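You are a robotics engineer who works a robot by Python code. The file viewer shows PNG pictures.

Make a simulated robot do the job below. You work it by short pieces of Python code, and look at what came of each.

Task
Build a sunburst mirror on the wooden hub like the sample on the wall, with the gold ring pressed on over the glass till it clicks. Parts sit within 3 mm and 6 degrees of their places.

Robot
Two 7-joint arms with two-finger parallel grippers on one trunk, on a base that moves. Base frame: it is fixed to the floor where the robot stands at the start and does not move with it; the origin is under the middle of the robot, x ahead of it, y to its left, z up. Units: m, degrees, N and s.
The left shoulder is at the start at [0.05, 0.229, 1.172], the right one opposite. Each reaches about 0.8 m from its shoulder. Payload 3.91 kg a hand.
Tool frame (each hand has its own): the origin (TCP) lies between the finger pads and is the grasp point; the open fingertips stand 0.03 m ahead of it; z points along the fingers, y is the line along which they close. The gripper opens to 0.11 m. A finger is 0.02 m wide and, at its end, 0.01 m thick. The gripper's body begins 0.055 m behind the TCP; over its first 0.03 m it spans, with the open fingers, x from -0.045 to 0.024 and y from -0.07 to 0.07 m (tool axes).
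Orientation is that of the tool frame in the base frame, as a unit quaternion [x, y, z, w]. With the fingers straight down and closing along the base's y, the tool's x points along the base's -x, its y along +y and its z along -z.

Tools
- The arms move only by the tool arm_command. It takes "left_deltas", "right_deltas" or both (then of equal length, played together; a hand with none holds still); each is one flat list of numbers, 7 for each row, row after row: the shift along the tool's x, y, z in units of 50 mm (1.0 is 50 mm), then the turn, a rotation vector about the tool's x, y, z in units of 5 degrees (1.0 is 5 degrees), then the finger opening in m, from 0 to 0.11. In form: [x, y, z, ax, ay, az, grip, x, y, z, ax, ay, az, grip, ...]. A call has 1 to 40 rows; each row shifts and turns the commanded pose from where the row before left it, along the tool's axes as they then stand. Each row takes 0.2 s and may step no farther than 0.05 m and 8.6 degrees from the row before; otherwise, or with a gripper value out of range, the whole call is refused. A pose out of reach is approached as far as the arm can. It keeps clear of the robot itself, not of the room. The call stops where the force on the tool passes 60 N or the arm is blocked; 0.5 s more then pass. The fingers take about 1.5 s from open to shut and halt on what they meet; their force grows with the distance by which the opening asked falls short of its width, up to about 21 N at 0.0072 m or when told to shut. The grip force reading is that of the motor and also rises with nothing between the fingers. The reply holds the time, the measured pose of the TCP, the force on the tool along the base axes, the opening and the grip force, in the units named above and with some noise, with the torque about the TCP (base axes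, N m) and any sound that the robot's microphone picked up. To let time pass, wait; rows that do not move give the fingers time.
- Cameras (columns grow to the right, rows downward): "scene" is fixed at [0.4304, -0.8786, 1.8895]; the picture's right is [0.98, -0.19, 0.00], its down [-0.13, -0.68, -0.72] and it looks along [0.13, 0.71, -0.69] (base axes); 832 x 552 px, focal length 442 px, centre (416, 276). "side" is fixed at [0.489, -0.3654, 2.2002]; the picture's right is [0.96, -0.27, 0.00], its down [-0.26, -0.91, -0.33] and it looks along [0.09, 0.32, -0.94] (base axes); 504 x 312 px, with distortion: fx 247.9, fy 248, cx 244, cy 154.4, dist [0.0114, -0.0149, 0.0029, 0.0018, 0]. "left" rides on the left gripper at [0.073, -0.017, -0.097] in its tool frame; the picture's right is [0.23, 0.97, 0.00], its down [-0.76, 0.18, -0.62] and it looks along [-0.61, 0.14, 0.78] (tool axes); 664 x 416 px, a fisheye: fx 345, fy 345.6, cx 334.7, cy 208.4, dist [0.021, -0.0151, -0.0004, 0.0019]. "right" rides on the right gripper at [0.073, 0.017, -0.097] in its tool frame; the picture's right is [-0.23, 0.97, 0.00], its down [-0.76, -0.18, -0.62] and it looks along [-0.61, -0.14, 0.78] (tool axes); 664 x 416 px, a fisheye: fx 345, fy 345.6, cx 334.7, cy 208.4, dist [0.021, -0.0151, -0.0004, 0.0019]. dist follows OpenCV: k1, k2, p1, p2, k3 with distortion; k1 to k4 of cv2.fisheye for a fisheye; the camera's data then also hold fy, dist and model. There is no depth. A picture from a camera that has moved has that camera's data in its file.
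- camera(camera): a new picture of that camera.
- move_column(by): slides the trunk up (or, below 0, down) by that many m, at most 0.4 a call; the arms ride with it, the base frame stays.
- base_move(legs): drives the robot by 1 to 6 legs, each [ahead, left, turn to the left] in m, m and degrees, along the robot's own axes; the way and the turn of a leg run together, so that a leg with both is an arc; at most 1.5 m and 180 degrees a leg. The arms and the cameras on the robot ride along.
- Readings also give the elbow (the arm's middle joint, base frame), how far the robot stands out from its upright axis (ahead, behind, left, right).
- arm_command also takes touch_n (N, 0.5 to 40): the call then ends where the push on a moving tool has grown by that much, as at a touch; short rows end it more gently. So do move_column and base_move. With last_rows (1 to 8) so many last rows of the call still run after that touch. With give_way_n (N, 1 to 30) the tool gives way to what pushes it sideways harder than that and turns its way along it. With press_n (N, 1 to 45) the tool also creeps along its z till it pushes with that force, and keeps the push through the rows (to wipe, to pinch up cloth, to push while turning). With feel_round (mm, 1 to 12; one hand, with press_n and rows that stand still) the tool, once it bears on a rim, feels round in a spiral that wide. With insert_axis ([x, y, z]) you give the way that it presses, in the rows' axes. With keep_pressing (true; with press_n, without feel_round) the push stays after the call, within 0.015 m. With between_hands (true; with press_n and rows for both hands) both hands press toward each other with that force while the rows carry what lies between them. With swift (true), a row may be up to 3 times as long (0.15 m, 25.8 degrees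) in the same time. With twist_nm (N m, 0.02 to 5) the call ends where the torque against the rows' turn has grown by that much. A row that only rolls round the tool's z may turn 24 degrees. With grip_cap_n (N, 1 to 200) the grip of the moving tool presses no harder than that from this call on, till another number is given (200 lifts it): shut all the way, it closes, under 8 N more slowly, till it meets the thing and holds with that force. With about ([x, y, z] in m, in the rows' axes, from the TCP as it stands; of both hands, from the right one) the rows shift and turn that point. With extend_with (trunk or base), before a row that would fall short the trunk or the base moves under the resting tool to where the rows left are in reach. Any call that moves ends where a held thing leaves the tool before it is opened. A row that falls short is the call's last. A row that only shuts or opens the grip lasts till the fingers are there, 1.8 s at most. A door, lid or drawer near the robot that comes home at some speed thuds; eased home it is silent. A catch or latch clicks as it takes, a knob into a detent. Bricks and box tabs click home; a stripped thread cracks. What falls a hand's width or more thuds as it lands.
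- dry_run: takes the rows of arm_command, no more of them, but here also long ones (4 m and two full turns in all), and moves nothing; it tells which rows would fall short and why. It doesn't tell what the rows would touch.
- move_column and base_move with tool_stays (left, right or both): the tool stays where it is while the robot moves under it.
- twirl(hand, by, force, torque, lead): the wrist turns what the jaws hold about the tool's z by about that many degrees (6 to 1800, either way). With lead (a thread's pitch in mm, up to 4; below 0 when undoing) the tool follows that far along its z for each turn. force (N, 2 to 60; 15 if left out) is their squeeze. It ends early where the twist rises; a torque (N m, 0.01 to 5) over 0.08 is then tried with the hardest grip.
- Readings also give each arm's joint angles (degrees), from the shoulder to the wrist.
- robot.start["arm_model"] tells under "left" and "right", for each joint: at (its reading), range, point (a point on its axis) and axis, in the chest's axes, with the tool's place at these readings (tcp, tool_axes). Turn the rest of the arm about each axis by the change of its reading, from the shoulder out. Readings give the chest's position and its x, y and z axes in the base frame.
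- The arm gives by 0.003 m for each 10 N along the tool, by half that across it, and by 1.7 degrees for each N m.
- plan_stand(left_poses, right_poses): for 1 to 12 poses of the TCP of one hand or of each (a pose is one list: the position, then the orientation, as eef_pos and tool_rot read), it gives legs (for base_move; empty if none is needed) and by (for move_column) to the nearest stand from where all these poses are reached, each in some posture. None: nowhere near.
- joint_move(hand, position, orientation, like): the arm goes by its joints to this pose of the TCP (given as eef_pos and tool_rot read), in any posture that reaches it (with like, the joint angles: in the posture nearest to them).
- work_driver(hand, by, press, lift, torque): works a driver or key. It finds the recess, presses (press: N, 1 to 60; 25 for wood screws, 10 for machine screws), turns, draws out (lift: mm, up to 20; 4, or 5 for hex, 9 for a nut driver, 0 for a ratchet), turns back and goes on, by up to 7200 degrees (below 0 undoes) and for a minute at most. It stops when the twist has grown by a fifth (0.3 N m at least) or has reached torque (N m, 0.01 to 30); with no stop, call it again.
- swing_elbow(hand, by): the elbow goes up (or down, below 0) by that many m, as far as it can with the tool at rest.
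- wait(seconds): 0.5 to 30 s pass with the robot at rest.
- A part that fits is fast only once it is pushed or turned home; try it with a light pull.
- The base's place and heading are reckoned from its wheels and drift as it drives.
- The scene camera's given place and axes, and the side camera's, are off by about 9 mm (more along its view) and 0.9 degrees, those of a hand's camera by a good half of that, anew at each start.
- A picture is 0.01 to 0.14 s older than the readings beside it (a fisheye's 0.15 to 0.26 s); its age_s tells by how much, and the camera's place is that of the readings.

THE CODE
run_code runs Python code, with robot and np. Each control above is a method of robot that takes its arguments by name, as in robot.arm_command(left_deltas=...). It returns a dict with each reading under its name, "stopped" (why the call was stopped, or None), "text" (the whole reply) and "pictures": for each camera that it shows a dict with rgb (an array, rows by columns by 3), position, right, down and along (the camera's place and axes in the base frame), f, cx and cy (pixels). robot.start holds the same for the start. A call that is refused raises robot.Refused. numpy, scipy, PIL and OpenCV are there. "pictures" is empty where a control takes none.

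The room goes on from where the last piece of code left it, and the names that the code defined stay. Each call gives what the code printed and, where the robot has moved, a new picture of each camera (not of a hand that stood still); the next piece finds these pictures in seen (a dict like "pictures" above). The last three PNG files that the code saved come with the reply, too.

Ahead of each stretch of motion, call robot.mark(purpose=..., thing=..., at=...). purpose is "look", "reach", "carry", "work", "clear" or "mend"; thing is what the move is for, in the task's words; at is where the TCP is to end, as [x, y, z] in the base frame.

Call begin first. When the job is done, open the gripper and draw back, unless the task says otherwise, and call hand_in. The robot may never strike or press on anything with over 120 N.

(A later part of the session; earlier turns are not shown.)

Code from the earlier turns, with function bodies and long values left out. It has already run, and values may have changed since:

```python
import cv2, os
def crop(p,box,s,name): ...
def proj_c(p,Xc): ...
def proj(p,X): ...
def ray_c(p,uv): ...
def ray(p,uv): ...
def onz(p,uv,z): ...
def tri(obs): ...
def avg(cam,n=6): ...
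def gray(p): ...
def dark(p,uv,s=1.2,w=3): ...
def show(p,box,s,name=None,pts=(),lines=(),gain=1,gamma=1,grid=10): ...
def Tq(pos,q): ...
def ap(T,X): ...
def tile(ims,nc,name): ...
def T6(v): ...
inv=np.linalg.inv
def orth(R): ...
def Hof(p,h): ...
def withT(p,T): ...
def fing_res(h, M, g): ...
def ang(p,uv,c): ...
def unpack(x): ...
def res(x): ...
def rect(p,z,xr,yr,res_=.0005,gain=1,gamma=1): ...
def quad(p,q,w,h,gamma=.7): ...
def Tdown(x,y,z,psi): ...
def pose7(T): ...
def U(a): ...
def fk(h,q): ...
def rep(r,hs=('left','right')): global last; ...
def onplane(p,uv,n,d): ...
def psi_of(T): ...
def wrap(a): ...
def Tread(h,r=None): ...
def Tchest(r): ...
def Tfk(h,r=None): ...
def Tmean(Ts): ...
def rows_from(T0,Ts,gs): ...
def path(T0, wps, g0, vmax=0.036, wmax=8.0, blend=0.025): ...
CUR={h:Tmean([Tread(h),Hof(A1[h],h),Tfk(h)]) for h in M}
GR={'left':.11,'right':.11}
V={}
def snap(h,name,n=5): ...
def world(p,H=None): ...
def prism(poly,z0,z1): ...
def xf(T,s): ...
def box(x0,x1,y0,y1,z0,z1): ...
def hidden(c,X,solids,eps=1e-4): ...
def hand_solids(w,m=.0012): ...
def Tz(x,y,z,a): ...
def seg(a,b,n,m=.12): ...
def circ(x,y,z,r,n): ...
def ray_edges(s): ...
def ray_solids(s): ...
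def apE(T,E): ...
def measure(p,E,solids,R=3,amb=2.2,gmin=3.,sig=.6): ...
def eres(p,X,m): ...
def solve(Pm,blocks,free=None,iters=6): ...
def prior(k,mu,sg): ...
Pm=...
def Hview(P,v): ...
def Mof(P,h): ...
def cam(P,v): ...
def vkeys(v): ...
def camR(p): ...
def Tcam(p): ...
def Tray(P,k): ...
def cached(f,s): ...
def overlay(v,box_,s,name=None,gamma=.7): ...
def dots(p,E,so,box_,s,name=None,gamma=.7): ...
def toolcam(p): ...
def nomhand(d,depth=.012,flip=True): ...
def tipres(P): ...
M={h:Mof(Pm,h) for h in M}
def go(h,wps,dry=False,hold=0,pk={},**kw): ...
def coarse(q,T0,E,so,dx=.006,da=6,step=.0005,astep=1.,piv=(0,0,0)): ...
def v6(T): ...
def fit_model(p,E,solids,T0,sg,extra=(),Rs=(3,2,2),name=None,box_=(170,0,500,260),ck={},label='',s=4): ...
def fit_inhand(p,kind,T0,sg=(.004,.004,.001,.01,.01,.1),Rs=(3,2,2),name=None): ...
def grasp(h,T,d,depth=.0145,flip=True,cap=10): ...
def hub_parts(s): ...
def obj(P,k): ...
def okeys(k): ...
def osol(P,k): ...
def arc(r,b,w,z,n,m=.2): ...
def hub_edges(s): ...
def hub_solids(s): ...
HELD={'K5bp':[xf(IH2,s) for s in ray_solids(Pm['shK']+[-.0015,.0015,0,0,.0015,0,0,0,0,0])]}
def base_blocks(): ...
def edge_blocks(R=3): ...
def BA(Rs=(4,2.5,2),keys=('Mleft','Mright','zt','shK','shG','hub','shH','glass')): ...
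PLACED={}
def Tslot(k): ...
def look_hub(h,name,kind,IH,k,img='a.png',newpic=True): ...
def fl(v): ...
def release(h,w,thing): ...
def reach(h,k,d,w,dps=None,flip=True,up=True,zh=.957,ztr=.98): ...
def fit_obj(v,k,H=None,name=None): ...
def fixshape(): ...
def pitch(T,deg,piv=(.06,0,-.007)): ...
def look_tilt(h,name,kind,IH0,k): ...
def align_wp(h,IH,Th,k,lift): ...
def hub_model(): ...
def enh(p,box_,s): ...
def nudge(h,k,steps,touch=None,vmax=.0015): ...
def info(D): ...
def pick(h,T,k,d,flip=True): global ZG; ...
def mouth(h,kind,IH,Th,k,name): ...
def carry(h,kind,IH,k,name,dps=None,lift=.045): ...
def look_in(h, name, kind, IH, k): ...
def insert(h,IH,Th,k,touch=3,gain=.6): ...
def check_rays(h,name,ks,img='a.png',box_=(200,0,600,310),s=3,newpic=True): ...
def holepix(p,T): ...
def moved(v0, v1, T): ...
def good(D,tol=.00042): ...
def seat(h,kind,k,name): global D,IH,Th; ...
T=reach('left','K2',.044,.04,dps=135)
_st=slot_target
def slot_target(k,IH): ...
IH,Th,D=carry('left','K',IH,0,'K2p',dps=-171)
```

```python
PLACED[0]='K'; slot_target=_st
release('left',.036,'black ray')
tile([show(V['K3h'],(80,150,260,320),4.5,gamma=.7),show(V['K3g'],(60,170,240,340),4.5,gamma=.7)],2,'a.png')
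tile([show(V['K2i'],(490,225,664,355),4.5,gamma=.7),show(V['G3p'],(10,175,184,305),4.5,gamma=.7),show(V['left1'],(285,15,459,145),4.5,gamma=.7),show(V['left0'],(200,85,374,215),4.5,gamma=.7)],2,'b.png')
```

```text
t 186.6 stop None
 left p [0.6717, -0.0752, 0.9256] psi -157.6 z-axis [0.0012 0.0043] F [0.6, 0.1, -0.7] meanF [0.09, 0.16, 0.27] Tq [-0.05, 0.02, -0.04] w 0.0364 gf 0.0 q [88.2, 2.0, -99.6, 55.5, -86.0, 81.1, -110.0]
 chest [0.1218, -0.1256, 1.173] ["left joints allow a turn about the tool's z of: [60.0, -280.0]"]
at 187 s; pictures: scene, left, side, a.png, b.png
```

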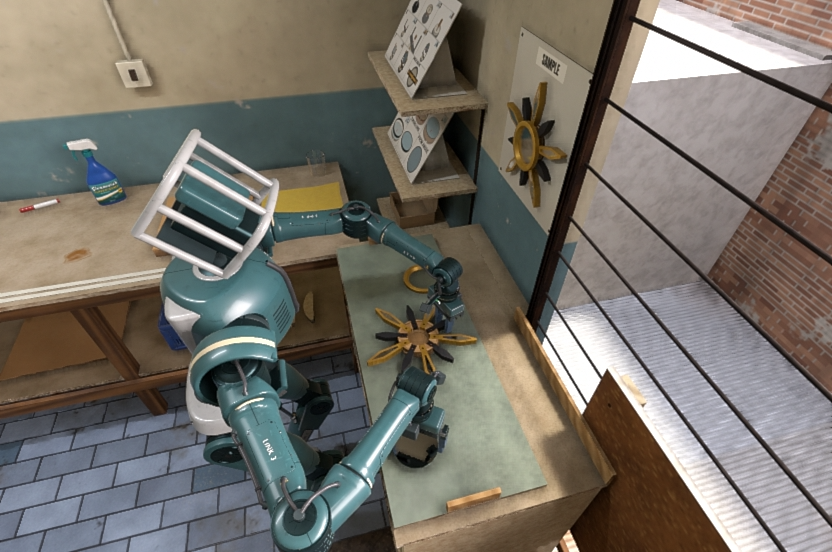

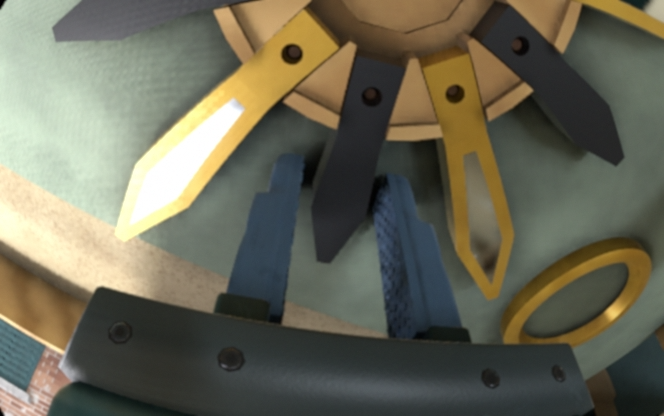

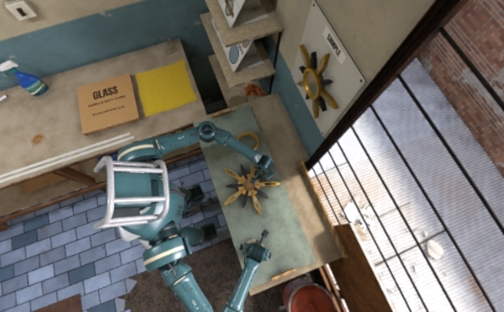

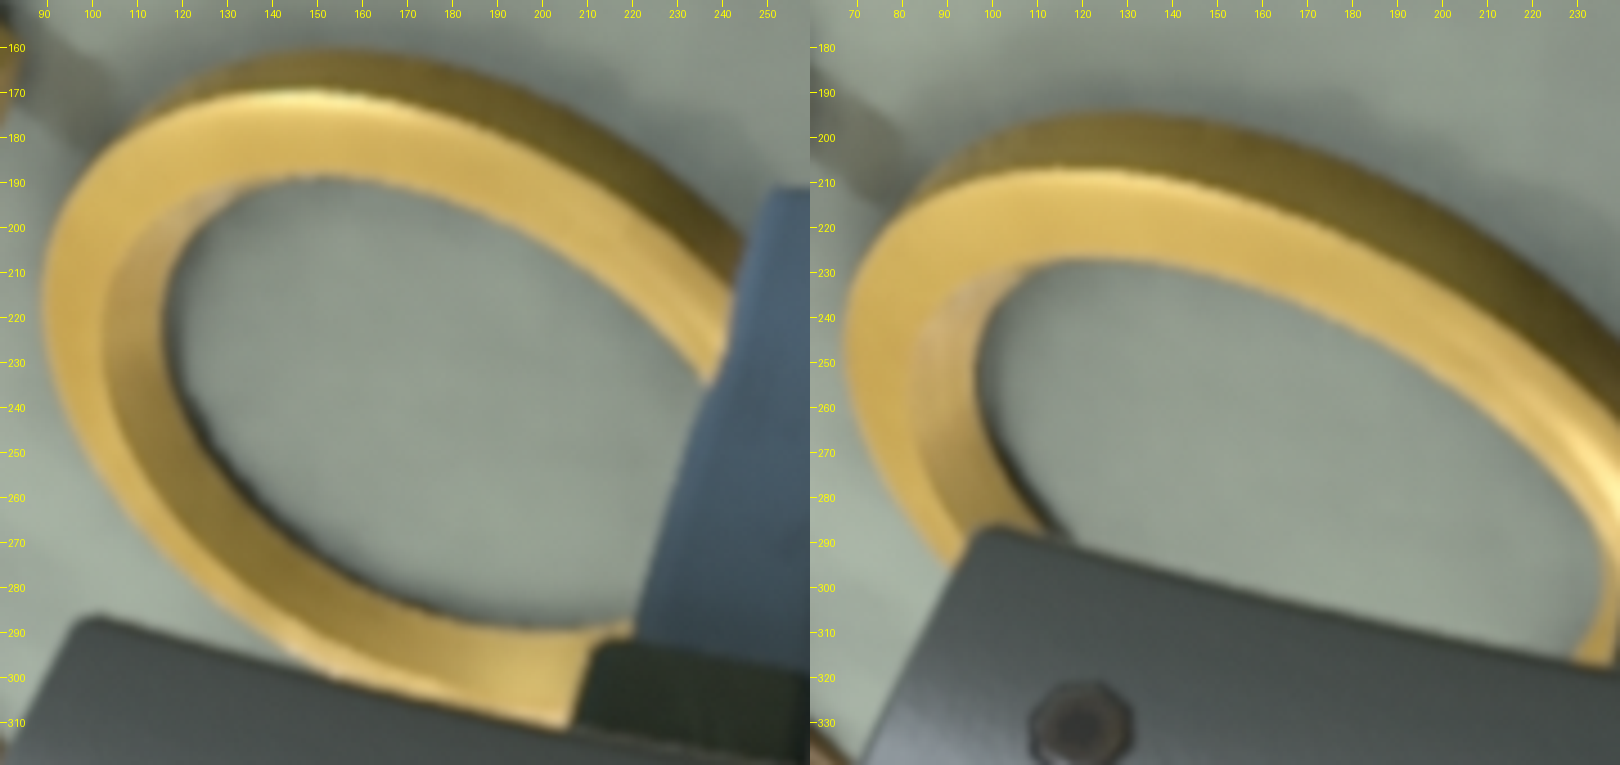

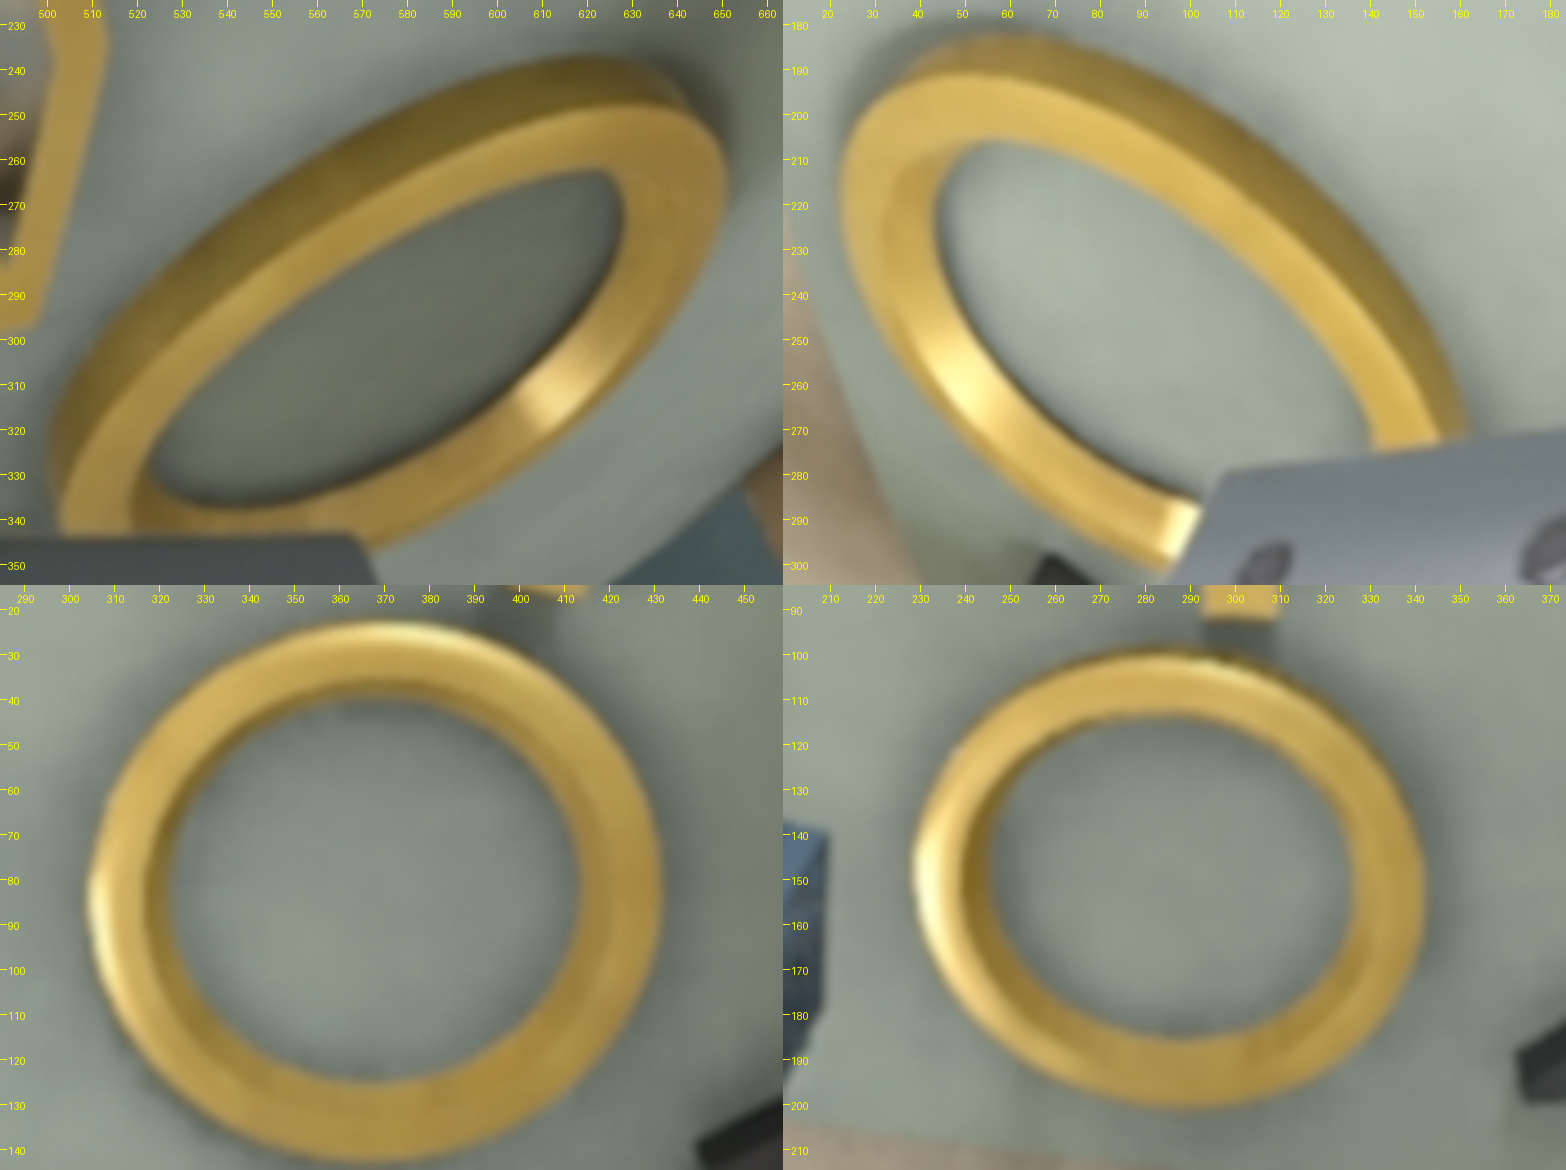

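```python
def ring_edges(s): return np.vstack([circ(0,0,s[2*i+1],s[2*i],48) for i in range(4)])
def ring_solids(s,n=48):
    pr=np.array(s[:8]).reshape(4,2); out=[]; N=[];d=[]
    for i in range(4):
        a,b=pr[i],pr[(i+1)%4]; e=b-a; m=np.array([e[1],-e[0]])/np.linalg.norm(e); N.append([m[0],0,m[1]]); d.append(m@a-5e-5)
    h=np.pi/n*1.1; N+=[[-np.sin(h),np.cos(h),0],[-np.sin(h),-np.cos(h),0]]; d+=[0,0]
    return [xf(Tz(0,0,0,2*np.pi*k/n),(np.array(N),np.array(d))) for k in range(n)]
SHR=np.array([.0645,0,.0645,.009,.051,.013,.047,.003]); Q={'r':np.array([.652,.128,.8914]),'s':SHR.copy()}
RV=['K3h','K3g','K2i','K2p','K1p','K2h','G3p','G3i','left1']
for v in RV: Q['v'+v]=np.zeros(6)
def rc(P,v): return withT(V[v],Tmean([V[v]['Hc'],V[v]['Hr']])@T6(P['v'+v])@M[V[v]['h']])
def rE(P): return apE(Tz(*P['r'],0),ring_edges(P['s']))
for R_ in (6,4,3,2):
    B=[prior('s',SHR,[.003,1e-5]+[.003]*6),prior('r',[.652,.128,.8914],[.01,.01,.0005])]
    for v in RV:
        so=[xf(Tz(*Q['r'],0),s) for s in ring_solids(Q['s'])]+[xf(V[v]['Hr'],s) for s in hand_solids(V[v]['w'],.002)+list(HELD.get(v,()))]
        m=measure(rc(Q,v),rE(Q),so,R_); B+=[prior('v'+v,0,[.001]*3+[.002]*3),(['r','s','v'+v],lambda P,v=v,m=m:eres(rc(P,v),rE(P),m)/.5,True)]
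    sd,c,n=solve(Q,B,iters=3); print(c,n)
print(Q['r'],Q['s']*1000,sd['s']*1000)
so=[xf(Tz(*Q['r'],0),s) for s in ring_solids(Q['s'])]
tile([dots(rc(Q,'K3h'),rE(Q),so,(80,150,260,320),4.5),dots(rc(Q,'K2i'),rE(Q),so,(490,200,664,370),4.5)],2,'a.png')
RING=Q['r'].copy(); SR=Q['s'].copy()
# glass thickness
for v in ('G2g','G2h','G4g','G4h','G3g'):
    p=cam(Pm,v); g_=Pm['glass']; a0=np.arctan2(p['position'][1]-g_[1],p['position'][0]-g_[0]); a=a0+np.radians(np.linspace(-20,20,30)); zs=np.arange(.003,-.008,-.00025)
    X=np.stack(np.broadcast_arrays(g_[0]+g_[3]*np.cos(a)[None],g_[1]+g_[3]*np.sin(a)[None],g_[2]+zs[:,None]),-1); uv=proj(p,X).astype(np.float32)
    pr=cv2.remap(p['rgbf'],uv[...,0],uv[...,1],cv2.INTER_LINEAR); gr=np.linalg.norm(np.gradient(pr,axis=0),axis=2).mean(1)
    print(v,[(round(zs[i]*1000,2),round(float(gr[i]),1)) for i in range(1,len(zs)-1) if gr[i]>gr[i-1] and gr[i]>gr[i+1]])
```

```text
226.8924977802101 686
89.30957318061587 776
80.21336147012663 775
73.48392629997676 773
[0.6535 0.129  0.8917] [63.7814  0.0001 63.9239 10.6622 52.7042 11.8986 46.8319  2.962 ] [0.2034 0.01   0.1147 0.1724 0.1073 0.1755 0.1024 0.193 ]
G2g [(np.float64(-0.0), 16.5), (np.float64(-3.5), 10.5)]
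G2h [(np.float64(-0.25), 9.8), (np.float64(-3.25), 5.8), (np.float64(-7.0), 1.0)]
G4g [(np.float64(2.5), 0.6), (np.float64(-0.25), 25.3), (np.float64(-3.25), 7.7), (np.float64(-5.5), 0.8)]
G4h [(np.float64(-0.0), 15.4), (np.float64(-7.25), 1.0)]
G3g [(np.float64(0.25), 8.8), (np.float64(-2.75), 6.6), (np.float64(-4.75), 1.3), (np.float64(-6.0), 1.4), (np.float64(-7.0), 1.2)]
at 187 s; pictures: a.png
```

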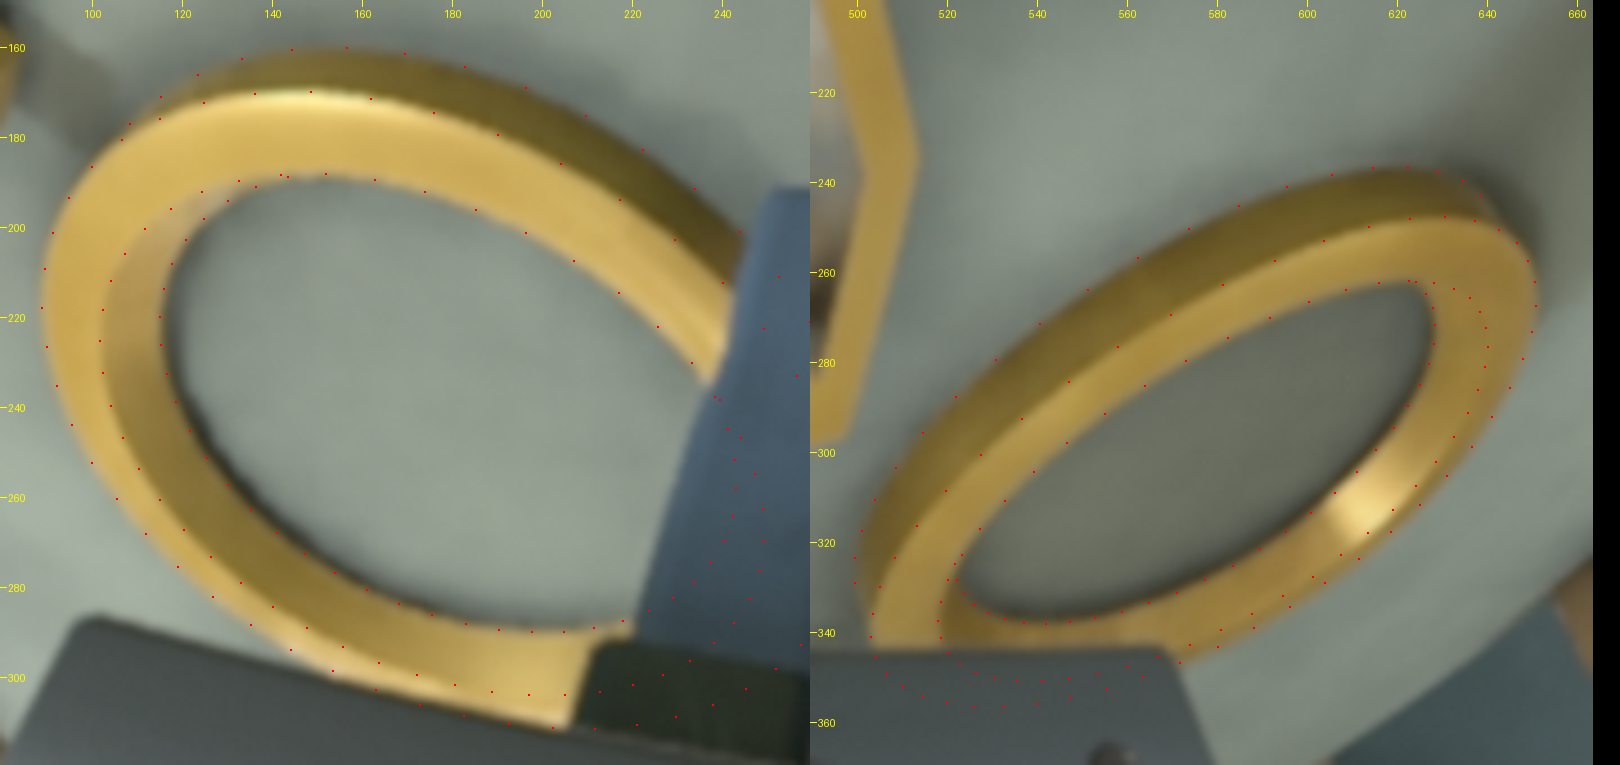

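```python
c0=CUR['left'][:3,3].copy(); ey=CUR['left'][:3,1]; gp=RING+.055*ey+[-.0018,.0004,0]
wp=[(c0[0],c0[1],.985,0,GR['left']),(gp[0],gp[1],.965,0,GR['left'])]
assert go('left',wp,dry=True)
robot.mark(purpose='reach',thing='gold ring',at=fl([gp[0],gp[1],.923]))
r=go('left',wp,hold=2); p=snap('left','Rh')
H=Tmean([p['Hc'],p['Hr']]); Tr=fit_model(p,ring_edges(SR),ring_solids(SR),inv(H)@Tz(*RING,0),(.004,.004,.001,.002,.002,.001),ck=dict(da=0,dx=.005),label='ring',name='b.png',box_=(60,0,420,220),s=3)
p=snap('right','GLh2'); H=Tmean([p['Hc'],p['Hr']]); GE=circ(0,0,0,Pm['glass'][3],90)
Tg=fit_model(p,GE,[],inv(H)@Tz(*Pm['glass'][:3],0),(.004,.004,.001,.002,.002,.001),ck=dict(da=0,dx=.005),label='glass',name='a.png',box_=(170,0,500,220))
```

```text
11 rows: every row is in reach
t 189.3 stop None
 left p [0.632, 0.1805, 0.9658] psi -157.6 z-axis [0.0016 0.0024] F [0.2, 0.9, -0.4] meanF [-0.09, 0.82, -0.31] Tq [-0.01, -0.01, -0.03] w 0.0364 gf 0.0 q [94.1, 42.2, -99.6, 81.2, -86.0, 83.7, -124.8]
 chest [0.1218, -0.1256, 1.1729] ["left joints allow a turn about the tool's z of: [40.0, -300.0]"]
 cmd [0.6309 0.1803 0.965 ] -157.80 fk [0.632  0.1803 0.9656] -157.51
Rh cam-hand [0.6319 0.179  0.9663] -157.72 [0.0005 0.0007]
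ring in tool [-0.0013 -0.0549  0.0744] delta [ 0.63  0.59 -0.18] [ 0.01 -0.02  0.  ] sd [0.06 0.04 0.11] [0.1  0.09 0.06] cost 11/120
GLh2 cam-hand [ 0.5238 -0.4231  0.9745] 58.23 [-0.0006  0.0019]
glass in tool [ 0.0001 -0.0004  0.063 ] delta [0.42 0.17 0.16] [ 0.04 -0.16 -0.  ] sd [0.05 0.06 0.13] [0.1  0.1  0.06] cost 35/94
at 189 s; pictures: scene, left, side, b.png, a.png
```

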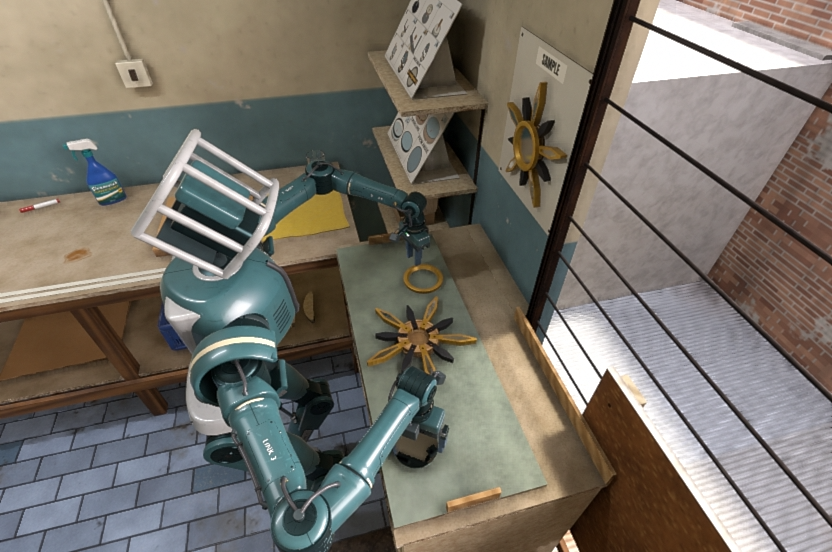

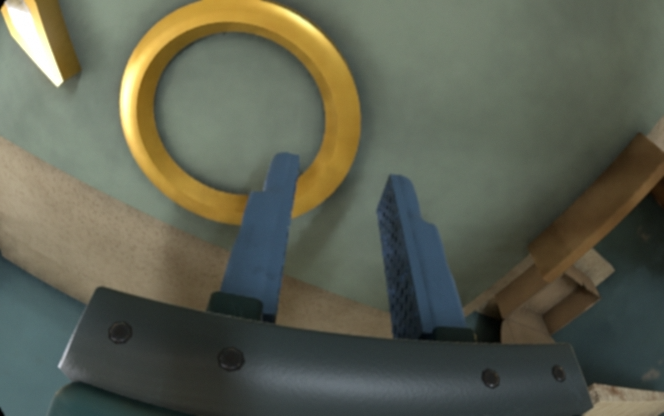

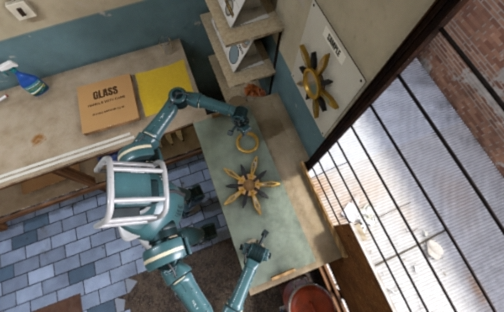

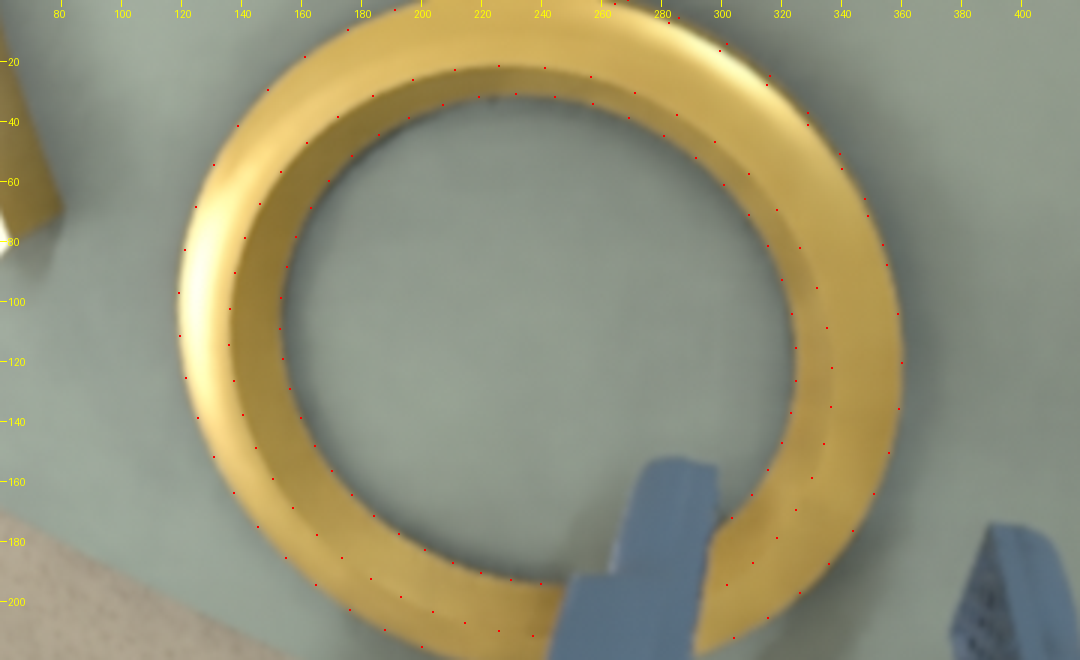

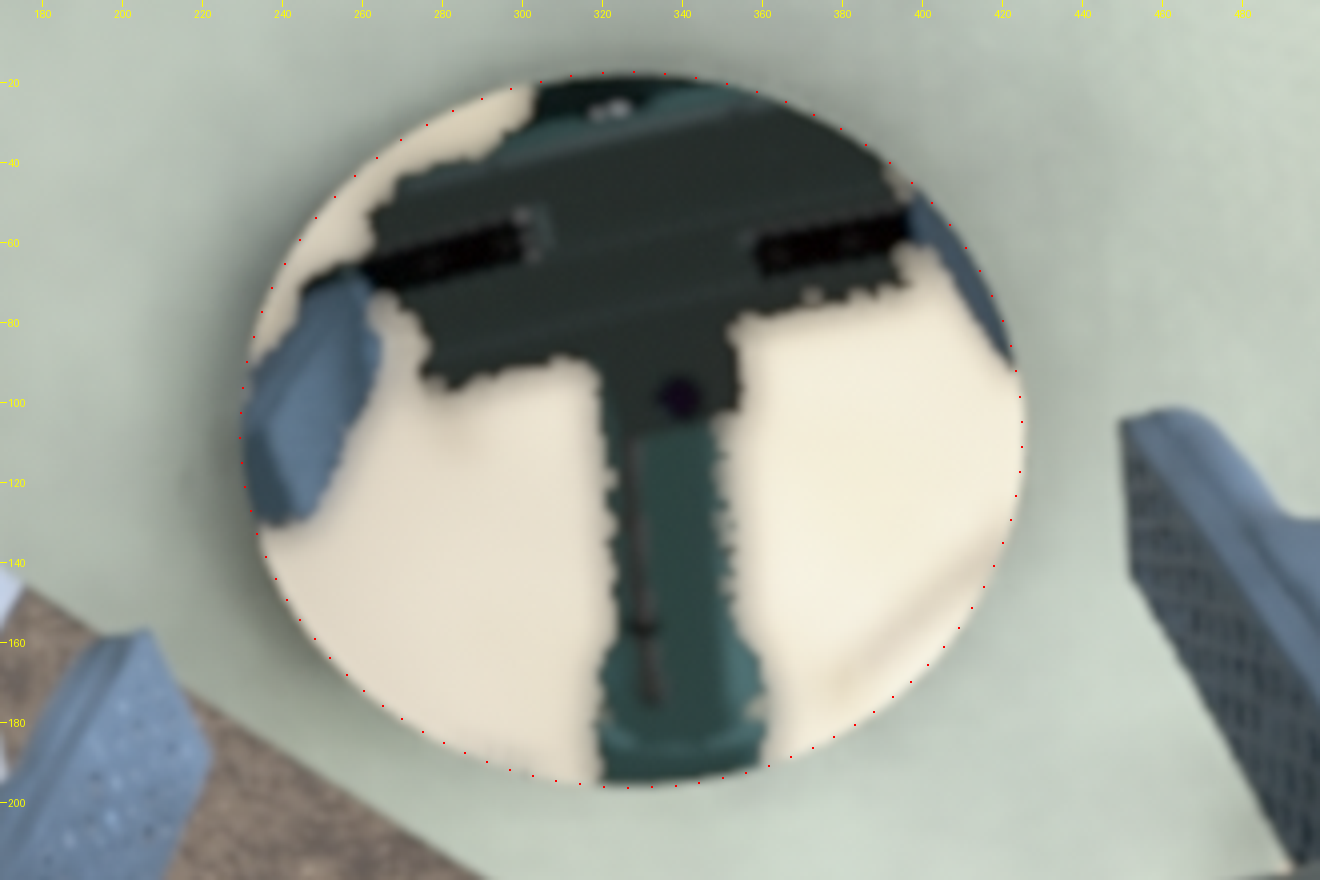

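```python
W=CUR['right']@Tg; gp=W[:3,3]+[0,0,.0252]
robot.mark(purpose='reach',thing='glass',at=fl(gp))
r=go('right',[(gp[0],gp[1],gp[2],0,.11)],hold=2,pk=dict(vmax=.012)); p=snap('right','GLd')
def fit_glass(p,T0,sg=(.003,.003,.002,.004,.004,.001),name='a.png'): return fit_model(p,GE,[],T0,sg,ck=dict(da=0,dx=.002),label='glass',name=name,box_=(160,0,510,280))
Tg=fit_glass(p,Tz(-Tg[0,3],-Tg[1,3],.0252-Tg[2,3],0)@Tg)
```

```text
t 191.0 stop None
 right p [0.5217, -0.427, 0.9368] psi 58.1 z-axis [0. 0.] F [0.1, -0.8, 1.0] meanF [0.18, 0.02, -0.01] Tq [-0.02, -0.01, 0.02] w 0.1099 gf 0.0 q [85.6, 77.6, -94.2, 120.0, -95.1, 83.2, -9.5]
 chest [0.1218, -0.1256, 1.1729] ["right joints allow a turn about the tool's z of: [180.0, -160.0]"]
 cmd [ 0.5221 -0.4244  0.9372] 58.30 fk [ 0.5221 -0.4268  0.9372] 58.06
GLd cam-hand [ 0.5224 -0.4237  0.938 ] 58.13 [ 0.0004 -0.0008]
glass in tool [ 0.0002 -0.0002  0.0254] delta [-0.07  0.26 -0.23] [ 0.01 -0.51 -0.  ] sd [0.05 0.05 0.11] [0.14 0.13 0.06] cost 26/87
at 191 s; pictures: scene, right, side, a.png
```

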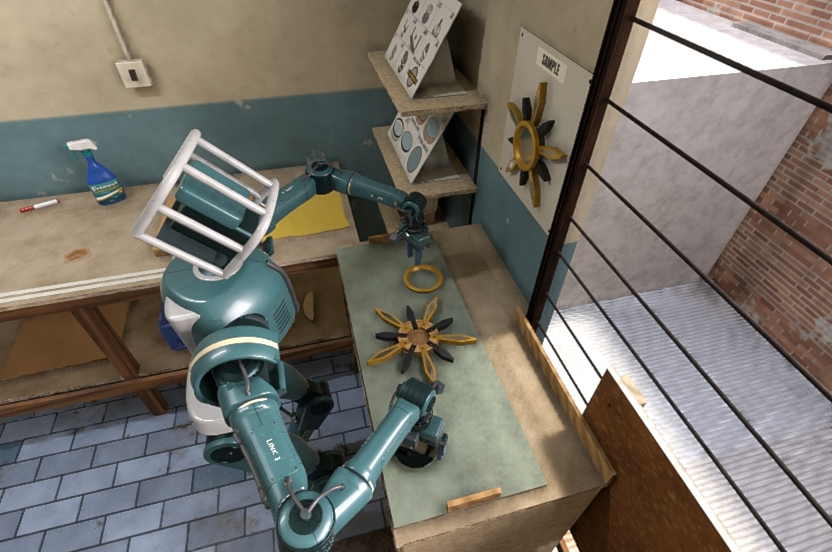

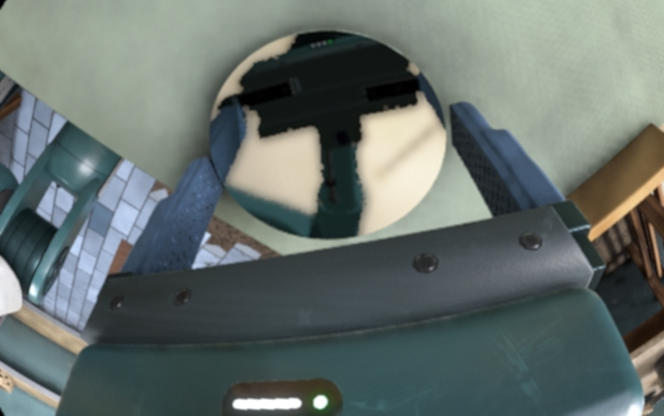

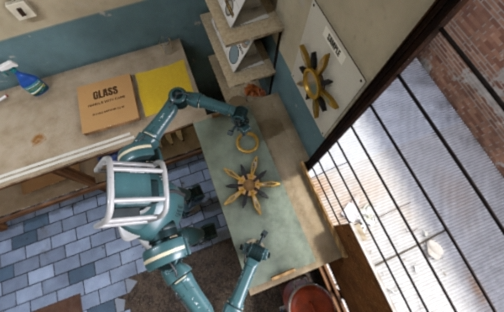

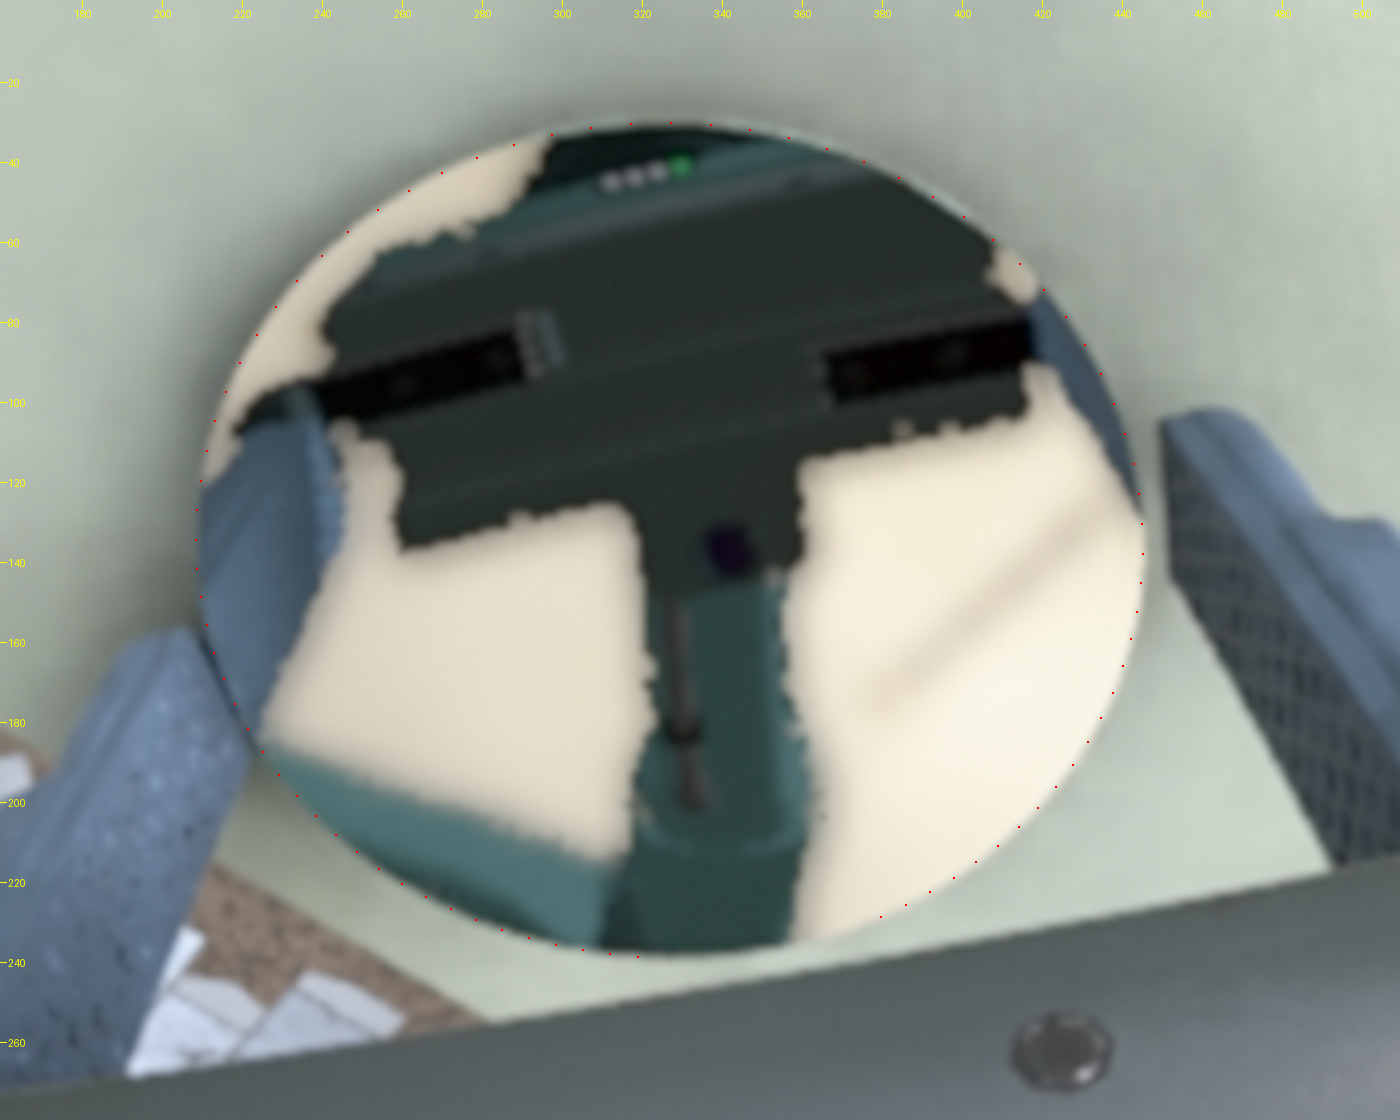

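```python
r=robot.arm_command(right_deltas=[0,0,0,0,0,0,0],grip_cap_n=10); GR['right']=0.; rep(r,('right',))
assert .099<r['right_gripper_width']<.106
p=snap('right','GLg'); Tg0=fit_glass(p,Tg,name='b.png')
c0=CUR['right'][:3,3].copy()
robot.mark(purpose='carry',thing='glass',at=fl([Pm['hub'][0],Pm['hub'][1],.942]))
r=go('right',[(c0[0],c0[1],c0[2]+.006,0,0)],hold=2,pk=dict(vmax=.005)); p=snap('right','GLl'); Tg=fit_glass(p,Tg0,sg=(.003,.003,.002,.02,.05,.001))
```

```text
t 192.0 stop None
 right p [0.5217, -0.4271, 0.9367] psi 58.2 z-axis [0. 0.] F [-0.2, -0.5, -0.6] meanF [0.31, -0.06, -0.04] Tq [-0.03, -0.03, 0.05] w 0.1031 gf 10.0 q [85.6, 77.6, -94.2, 120.1, -95.1, 83.1, -9.5]
 chest [0.1218, -0.1256, 1.1729] ["right joints allow a turn about the tool's z of: [180.0, -160.0]"]
GLg cam-hand [ 0.5223 -0.4238  0.9379] 58.15 [ 0.0007 -0.0008]
glass in tool [ 0.0002 -0.0003  0.0252] delta [-0.12  0.08  0.25] [-0.01 -0.15 -0.  ] sd [0.06 0.05 0.13] [0.16 0.13 0.06] cost 15/75
t 193.3 stop None
 right p [0.5207, -0.4273, 0.9435] psi 58.2 z-axis [0. 0.] F [-0.6, -0.8, -0.5] meanF [0.48, -0.41, -0.76] Tq [0.01, 0.01, 0.0] w 0.1031 gf 10.0 q [86.1, 77.7, -93.7, 120.2, -94.5, 83.9, -9.5]
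 chest [0.1218, -0.1256, 1.1729] ["right joints allow a turn about the tool's z of: [180.0, -160.0]"]
 cmd [ 0.5221 -0.4244  0.9432] 58.30 fk [ 0.5221 -0.4262  0.9425] 58.08
GLl cam-hand [ 0.522  -0.4253  0.9426] 58.09 [ 0.0005 -0.0005]
glass in tool [ 0.0002 -0.0003  0.0252] delta [0.01 0.01 0.02] [ 0.02 -0.03 -0.  ] sd [0.06 0.05 0.15] [0.21 0.16 0.06] cost 13/76
at 193 s; pictures: scene, right, side, b.png, a.png
```

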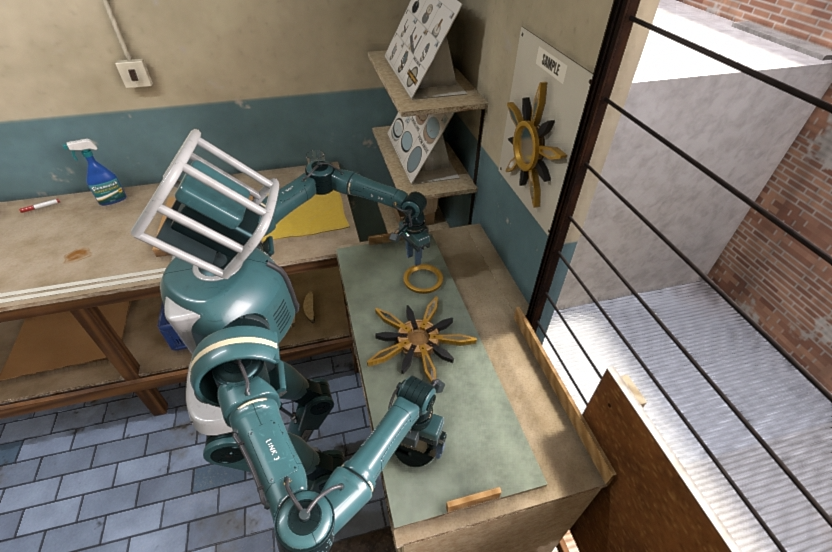

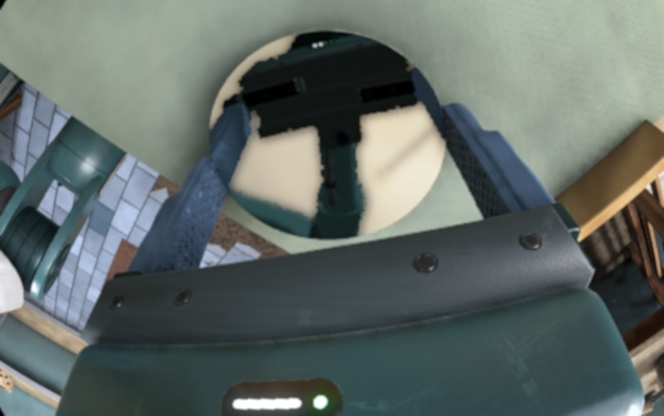

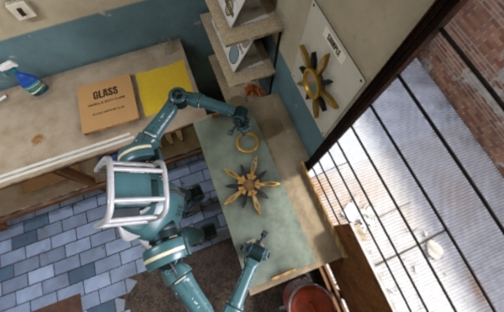

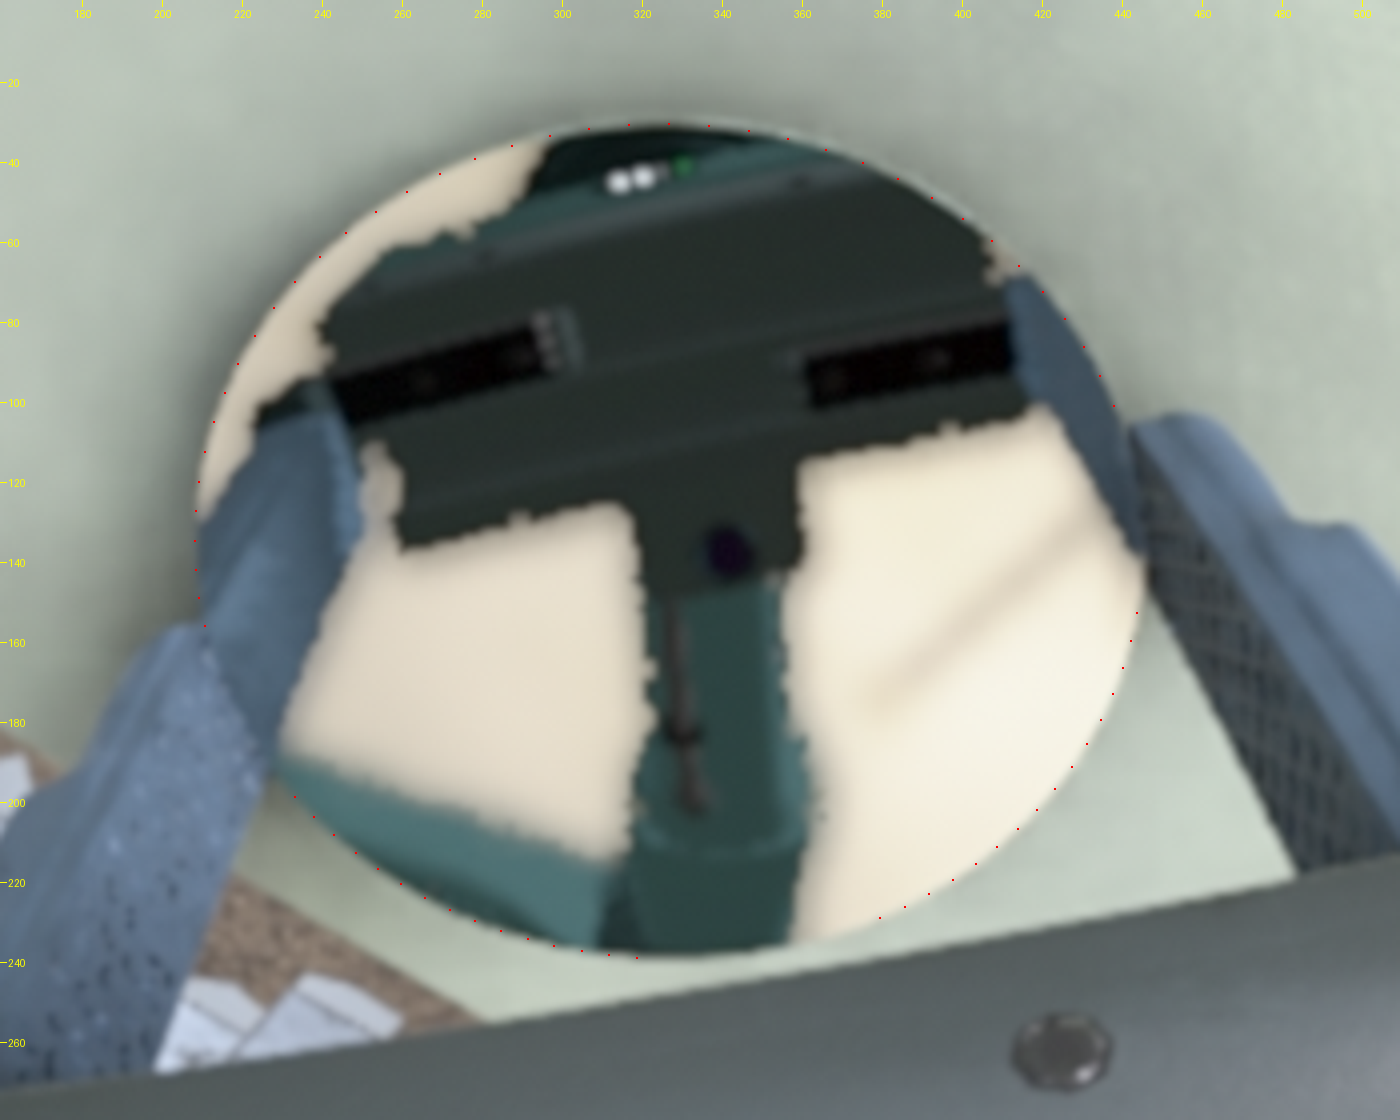

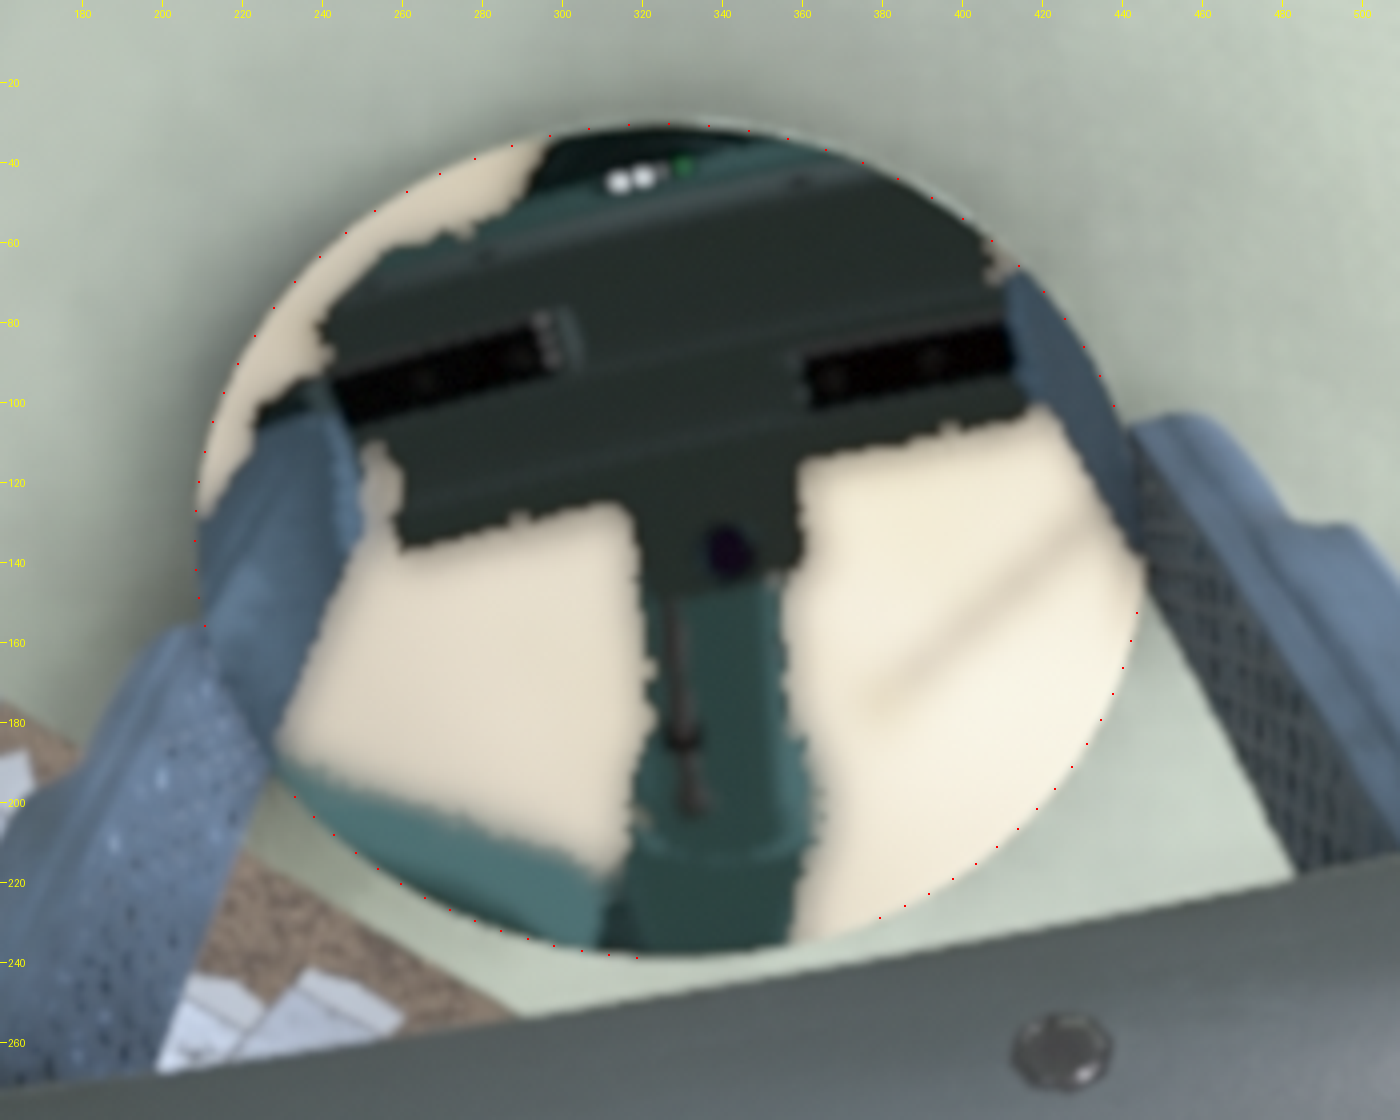

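```python
c0=CUR['right'][:3,3].copy(); tp=np.array([.5915,-.1092])
wp=[(c0[0],c0[1],.956,0,0),(tp[0],tp[1],.955,0,0),(tp[0],tp[1],.948,0,0)]; pk=dict(vmax=.018,blend=.01)
assert go('right',wp,dry=True,pk=pk)
r=go('right',wp,hold=2,pk=pk)
def full_model(rmin=0):
    E=[hub_edges(Pm['shH'])]; So=hub_solids(Pm['shH'])
    for k,kind in PLACED.items():
        s=Pm['sh'+kind]; Tk=Tslot(k)@RAYOFF.get(k,np.eye(4)); e=ray_edges(s); E.append(apE(Tk,e[e[:,0]>.015])); So+=[xf(Tk,q) for q in ray_solids(s)]
    E=np.vstack(E); return E[np.hypot(E[:,0],E[:,1])>rmin],So
RAYOFF={}
def disc(r,z0,z1,n=48):
    a=np.arange(n)*2*np.pi/n; return prism(np.c_[np.cos(a),np.sin(a)]*r,z0,z1)
def look_glass(name):
    global Tg,Th
    p=snap('right',name); H=Tmean([p['Hc'],p['Hr']]); Tg_=fit_glass(p,Tg,sg=(.003,.003,.002,.02,.05,.001),name=None)
    ex=[xf(Tg,disc(.0528,-.0033,.0002))]
    E,So=full_model(); T1=fit_model(p,E,So,inv(H)@Tz(*Pm['hub']),(.004,.004,.0008,.002,.002,.02),extra=ex,ck=dict(da=1,dx=.004),label='hub+rays')
    E,So=hub_model(); Th=fit_model(p,E,So,T1,(.002,.002,.0005,.001,.001,.003),extra=ex,ck=dict(da=0,dx=.0005),label='hub',name='a.png',box_=(170,0,490,260))
    for T_ in (T1,Th): print('hub world',(H@T_)[:3,3],'glass - hub in tool mm',np.round((Tg[:3,3]-T_[:3,3])*1000,2))
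    return T1
T1=look_glass('GLp')
```

```text
21 rows: every row is in reach
t 198.0 stop None
 right p [0.5923, -0.1108, 0.9479] psi 58.2 z-axis [0. 0.] F [-0.8, 0.2, -0.9] meanF [-0.01, -0.14, -0.66] Tq [0.02, 0.02, 0.01] w 0.1031 gf 9.9 q [85.7, 18.5, -91.8, 88.4, -94.0, 86.7, 17.8]
 chest [0.1218, -0.126, 1.179] ["right joints allow a turn about the tool's z of: [150.0, -190.0]"]
 cmd [ 0.5915 -0.1092  0.948 ] 58.30 fk [ 0.5931 -0.1116  0.9474] 58.10
GLp cam-hand [ 0.593  -0.1084  0.9475] 58.20 [-0.0018  0.0019]
glass in tool [ 0.0001 -0.0003  0.0254] delta [-0.03 -0.1  -0.25] [ 0.03  0.81 -0.  ] sd [0.07 0.06 0.17] [0.22 0.18 0.06] cost 45/74
hub+rays in tool [-0.001  -0.0026  0.0382] delta [-0.12  1.11  0.63] [-0.19 -0.45 -0.16] sd [0.05 0.04 0.1 ] [0.06 0.07 0.03] cost 146/208
hub in tool [-0.001  -0.0023  0.0384] delta [ 0.14 -0.27 -0.21] [0.   0.01 0.4 ] sd [0.08 0.07 0.22] [0.06 0.06 0.08] cost 30/53
hub world [ 0.5899 -0.109   0.9095] glass - hub in tool mm [  1.19   2.28 -13.01]
hub world [ 0.5901 -0.1092  0.9093] glass - hub in tool mm [  1.23   1.98 -13.21]
at 198 s; pictures: scene, right, side, a.png
```

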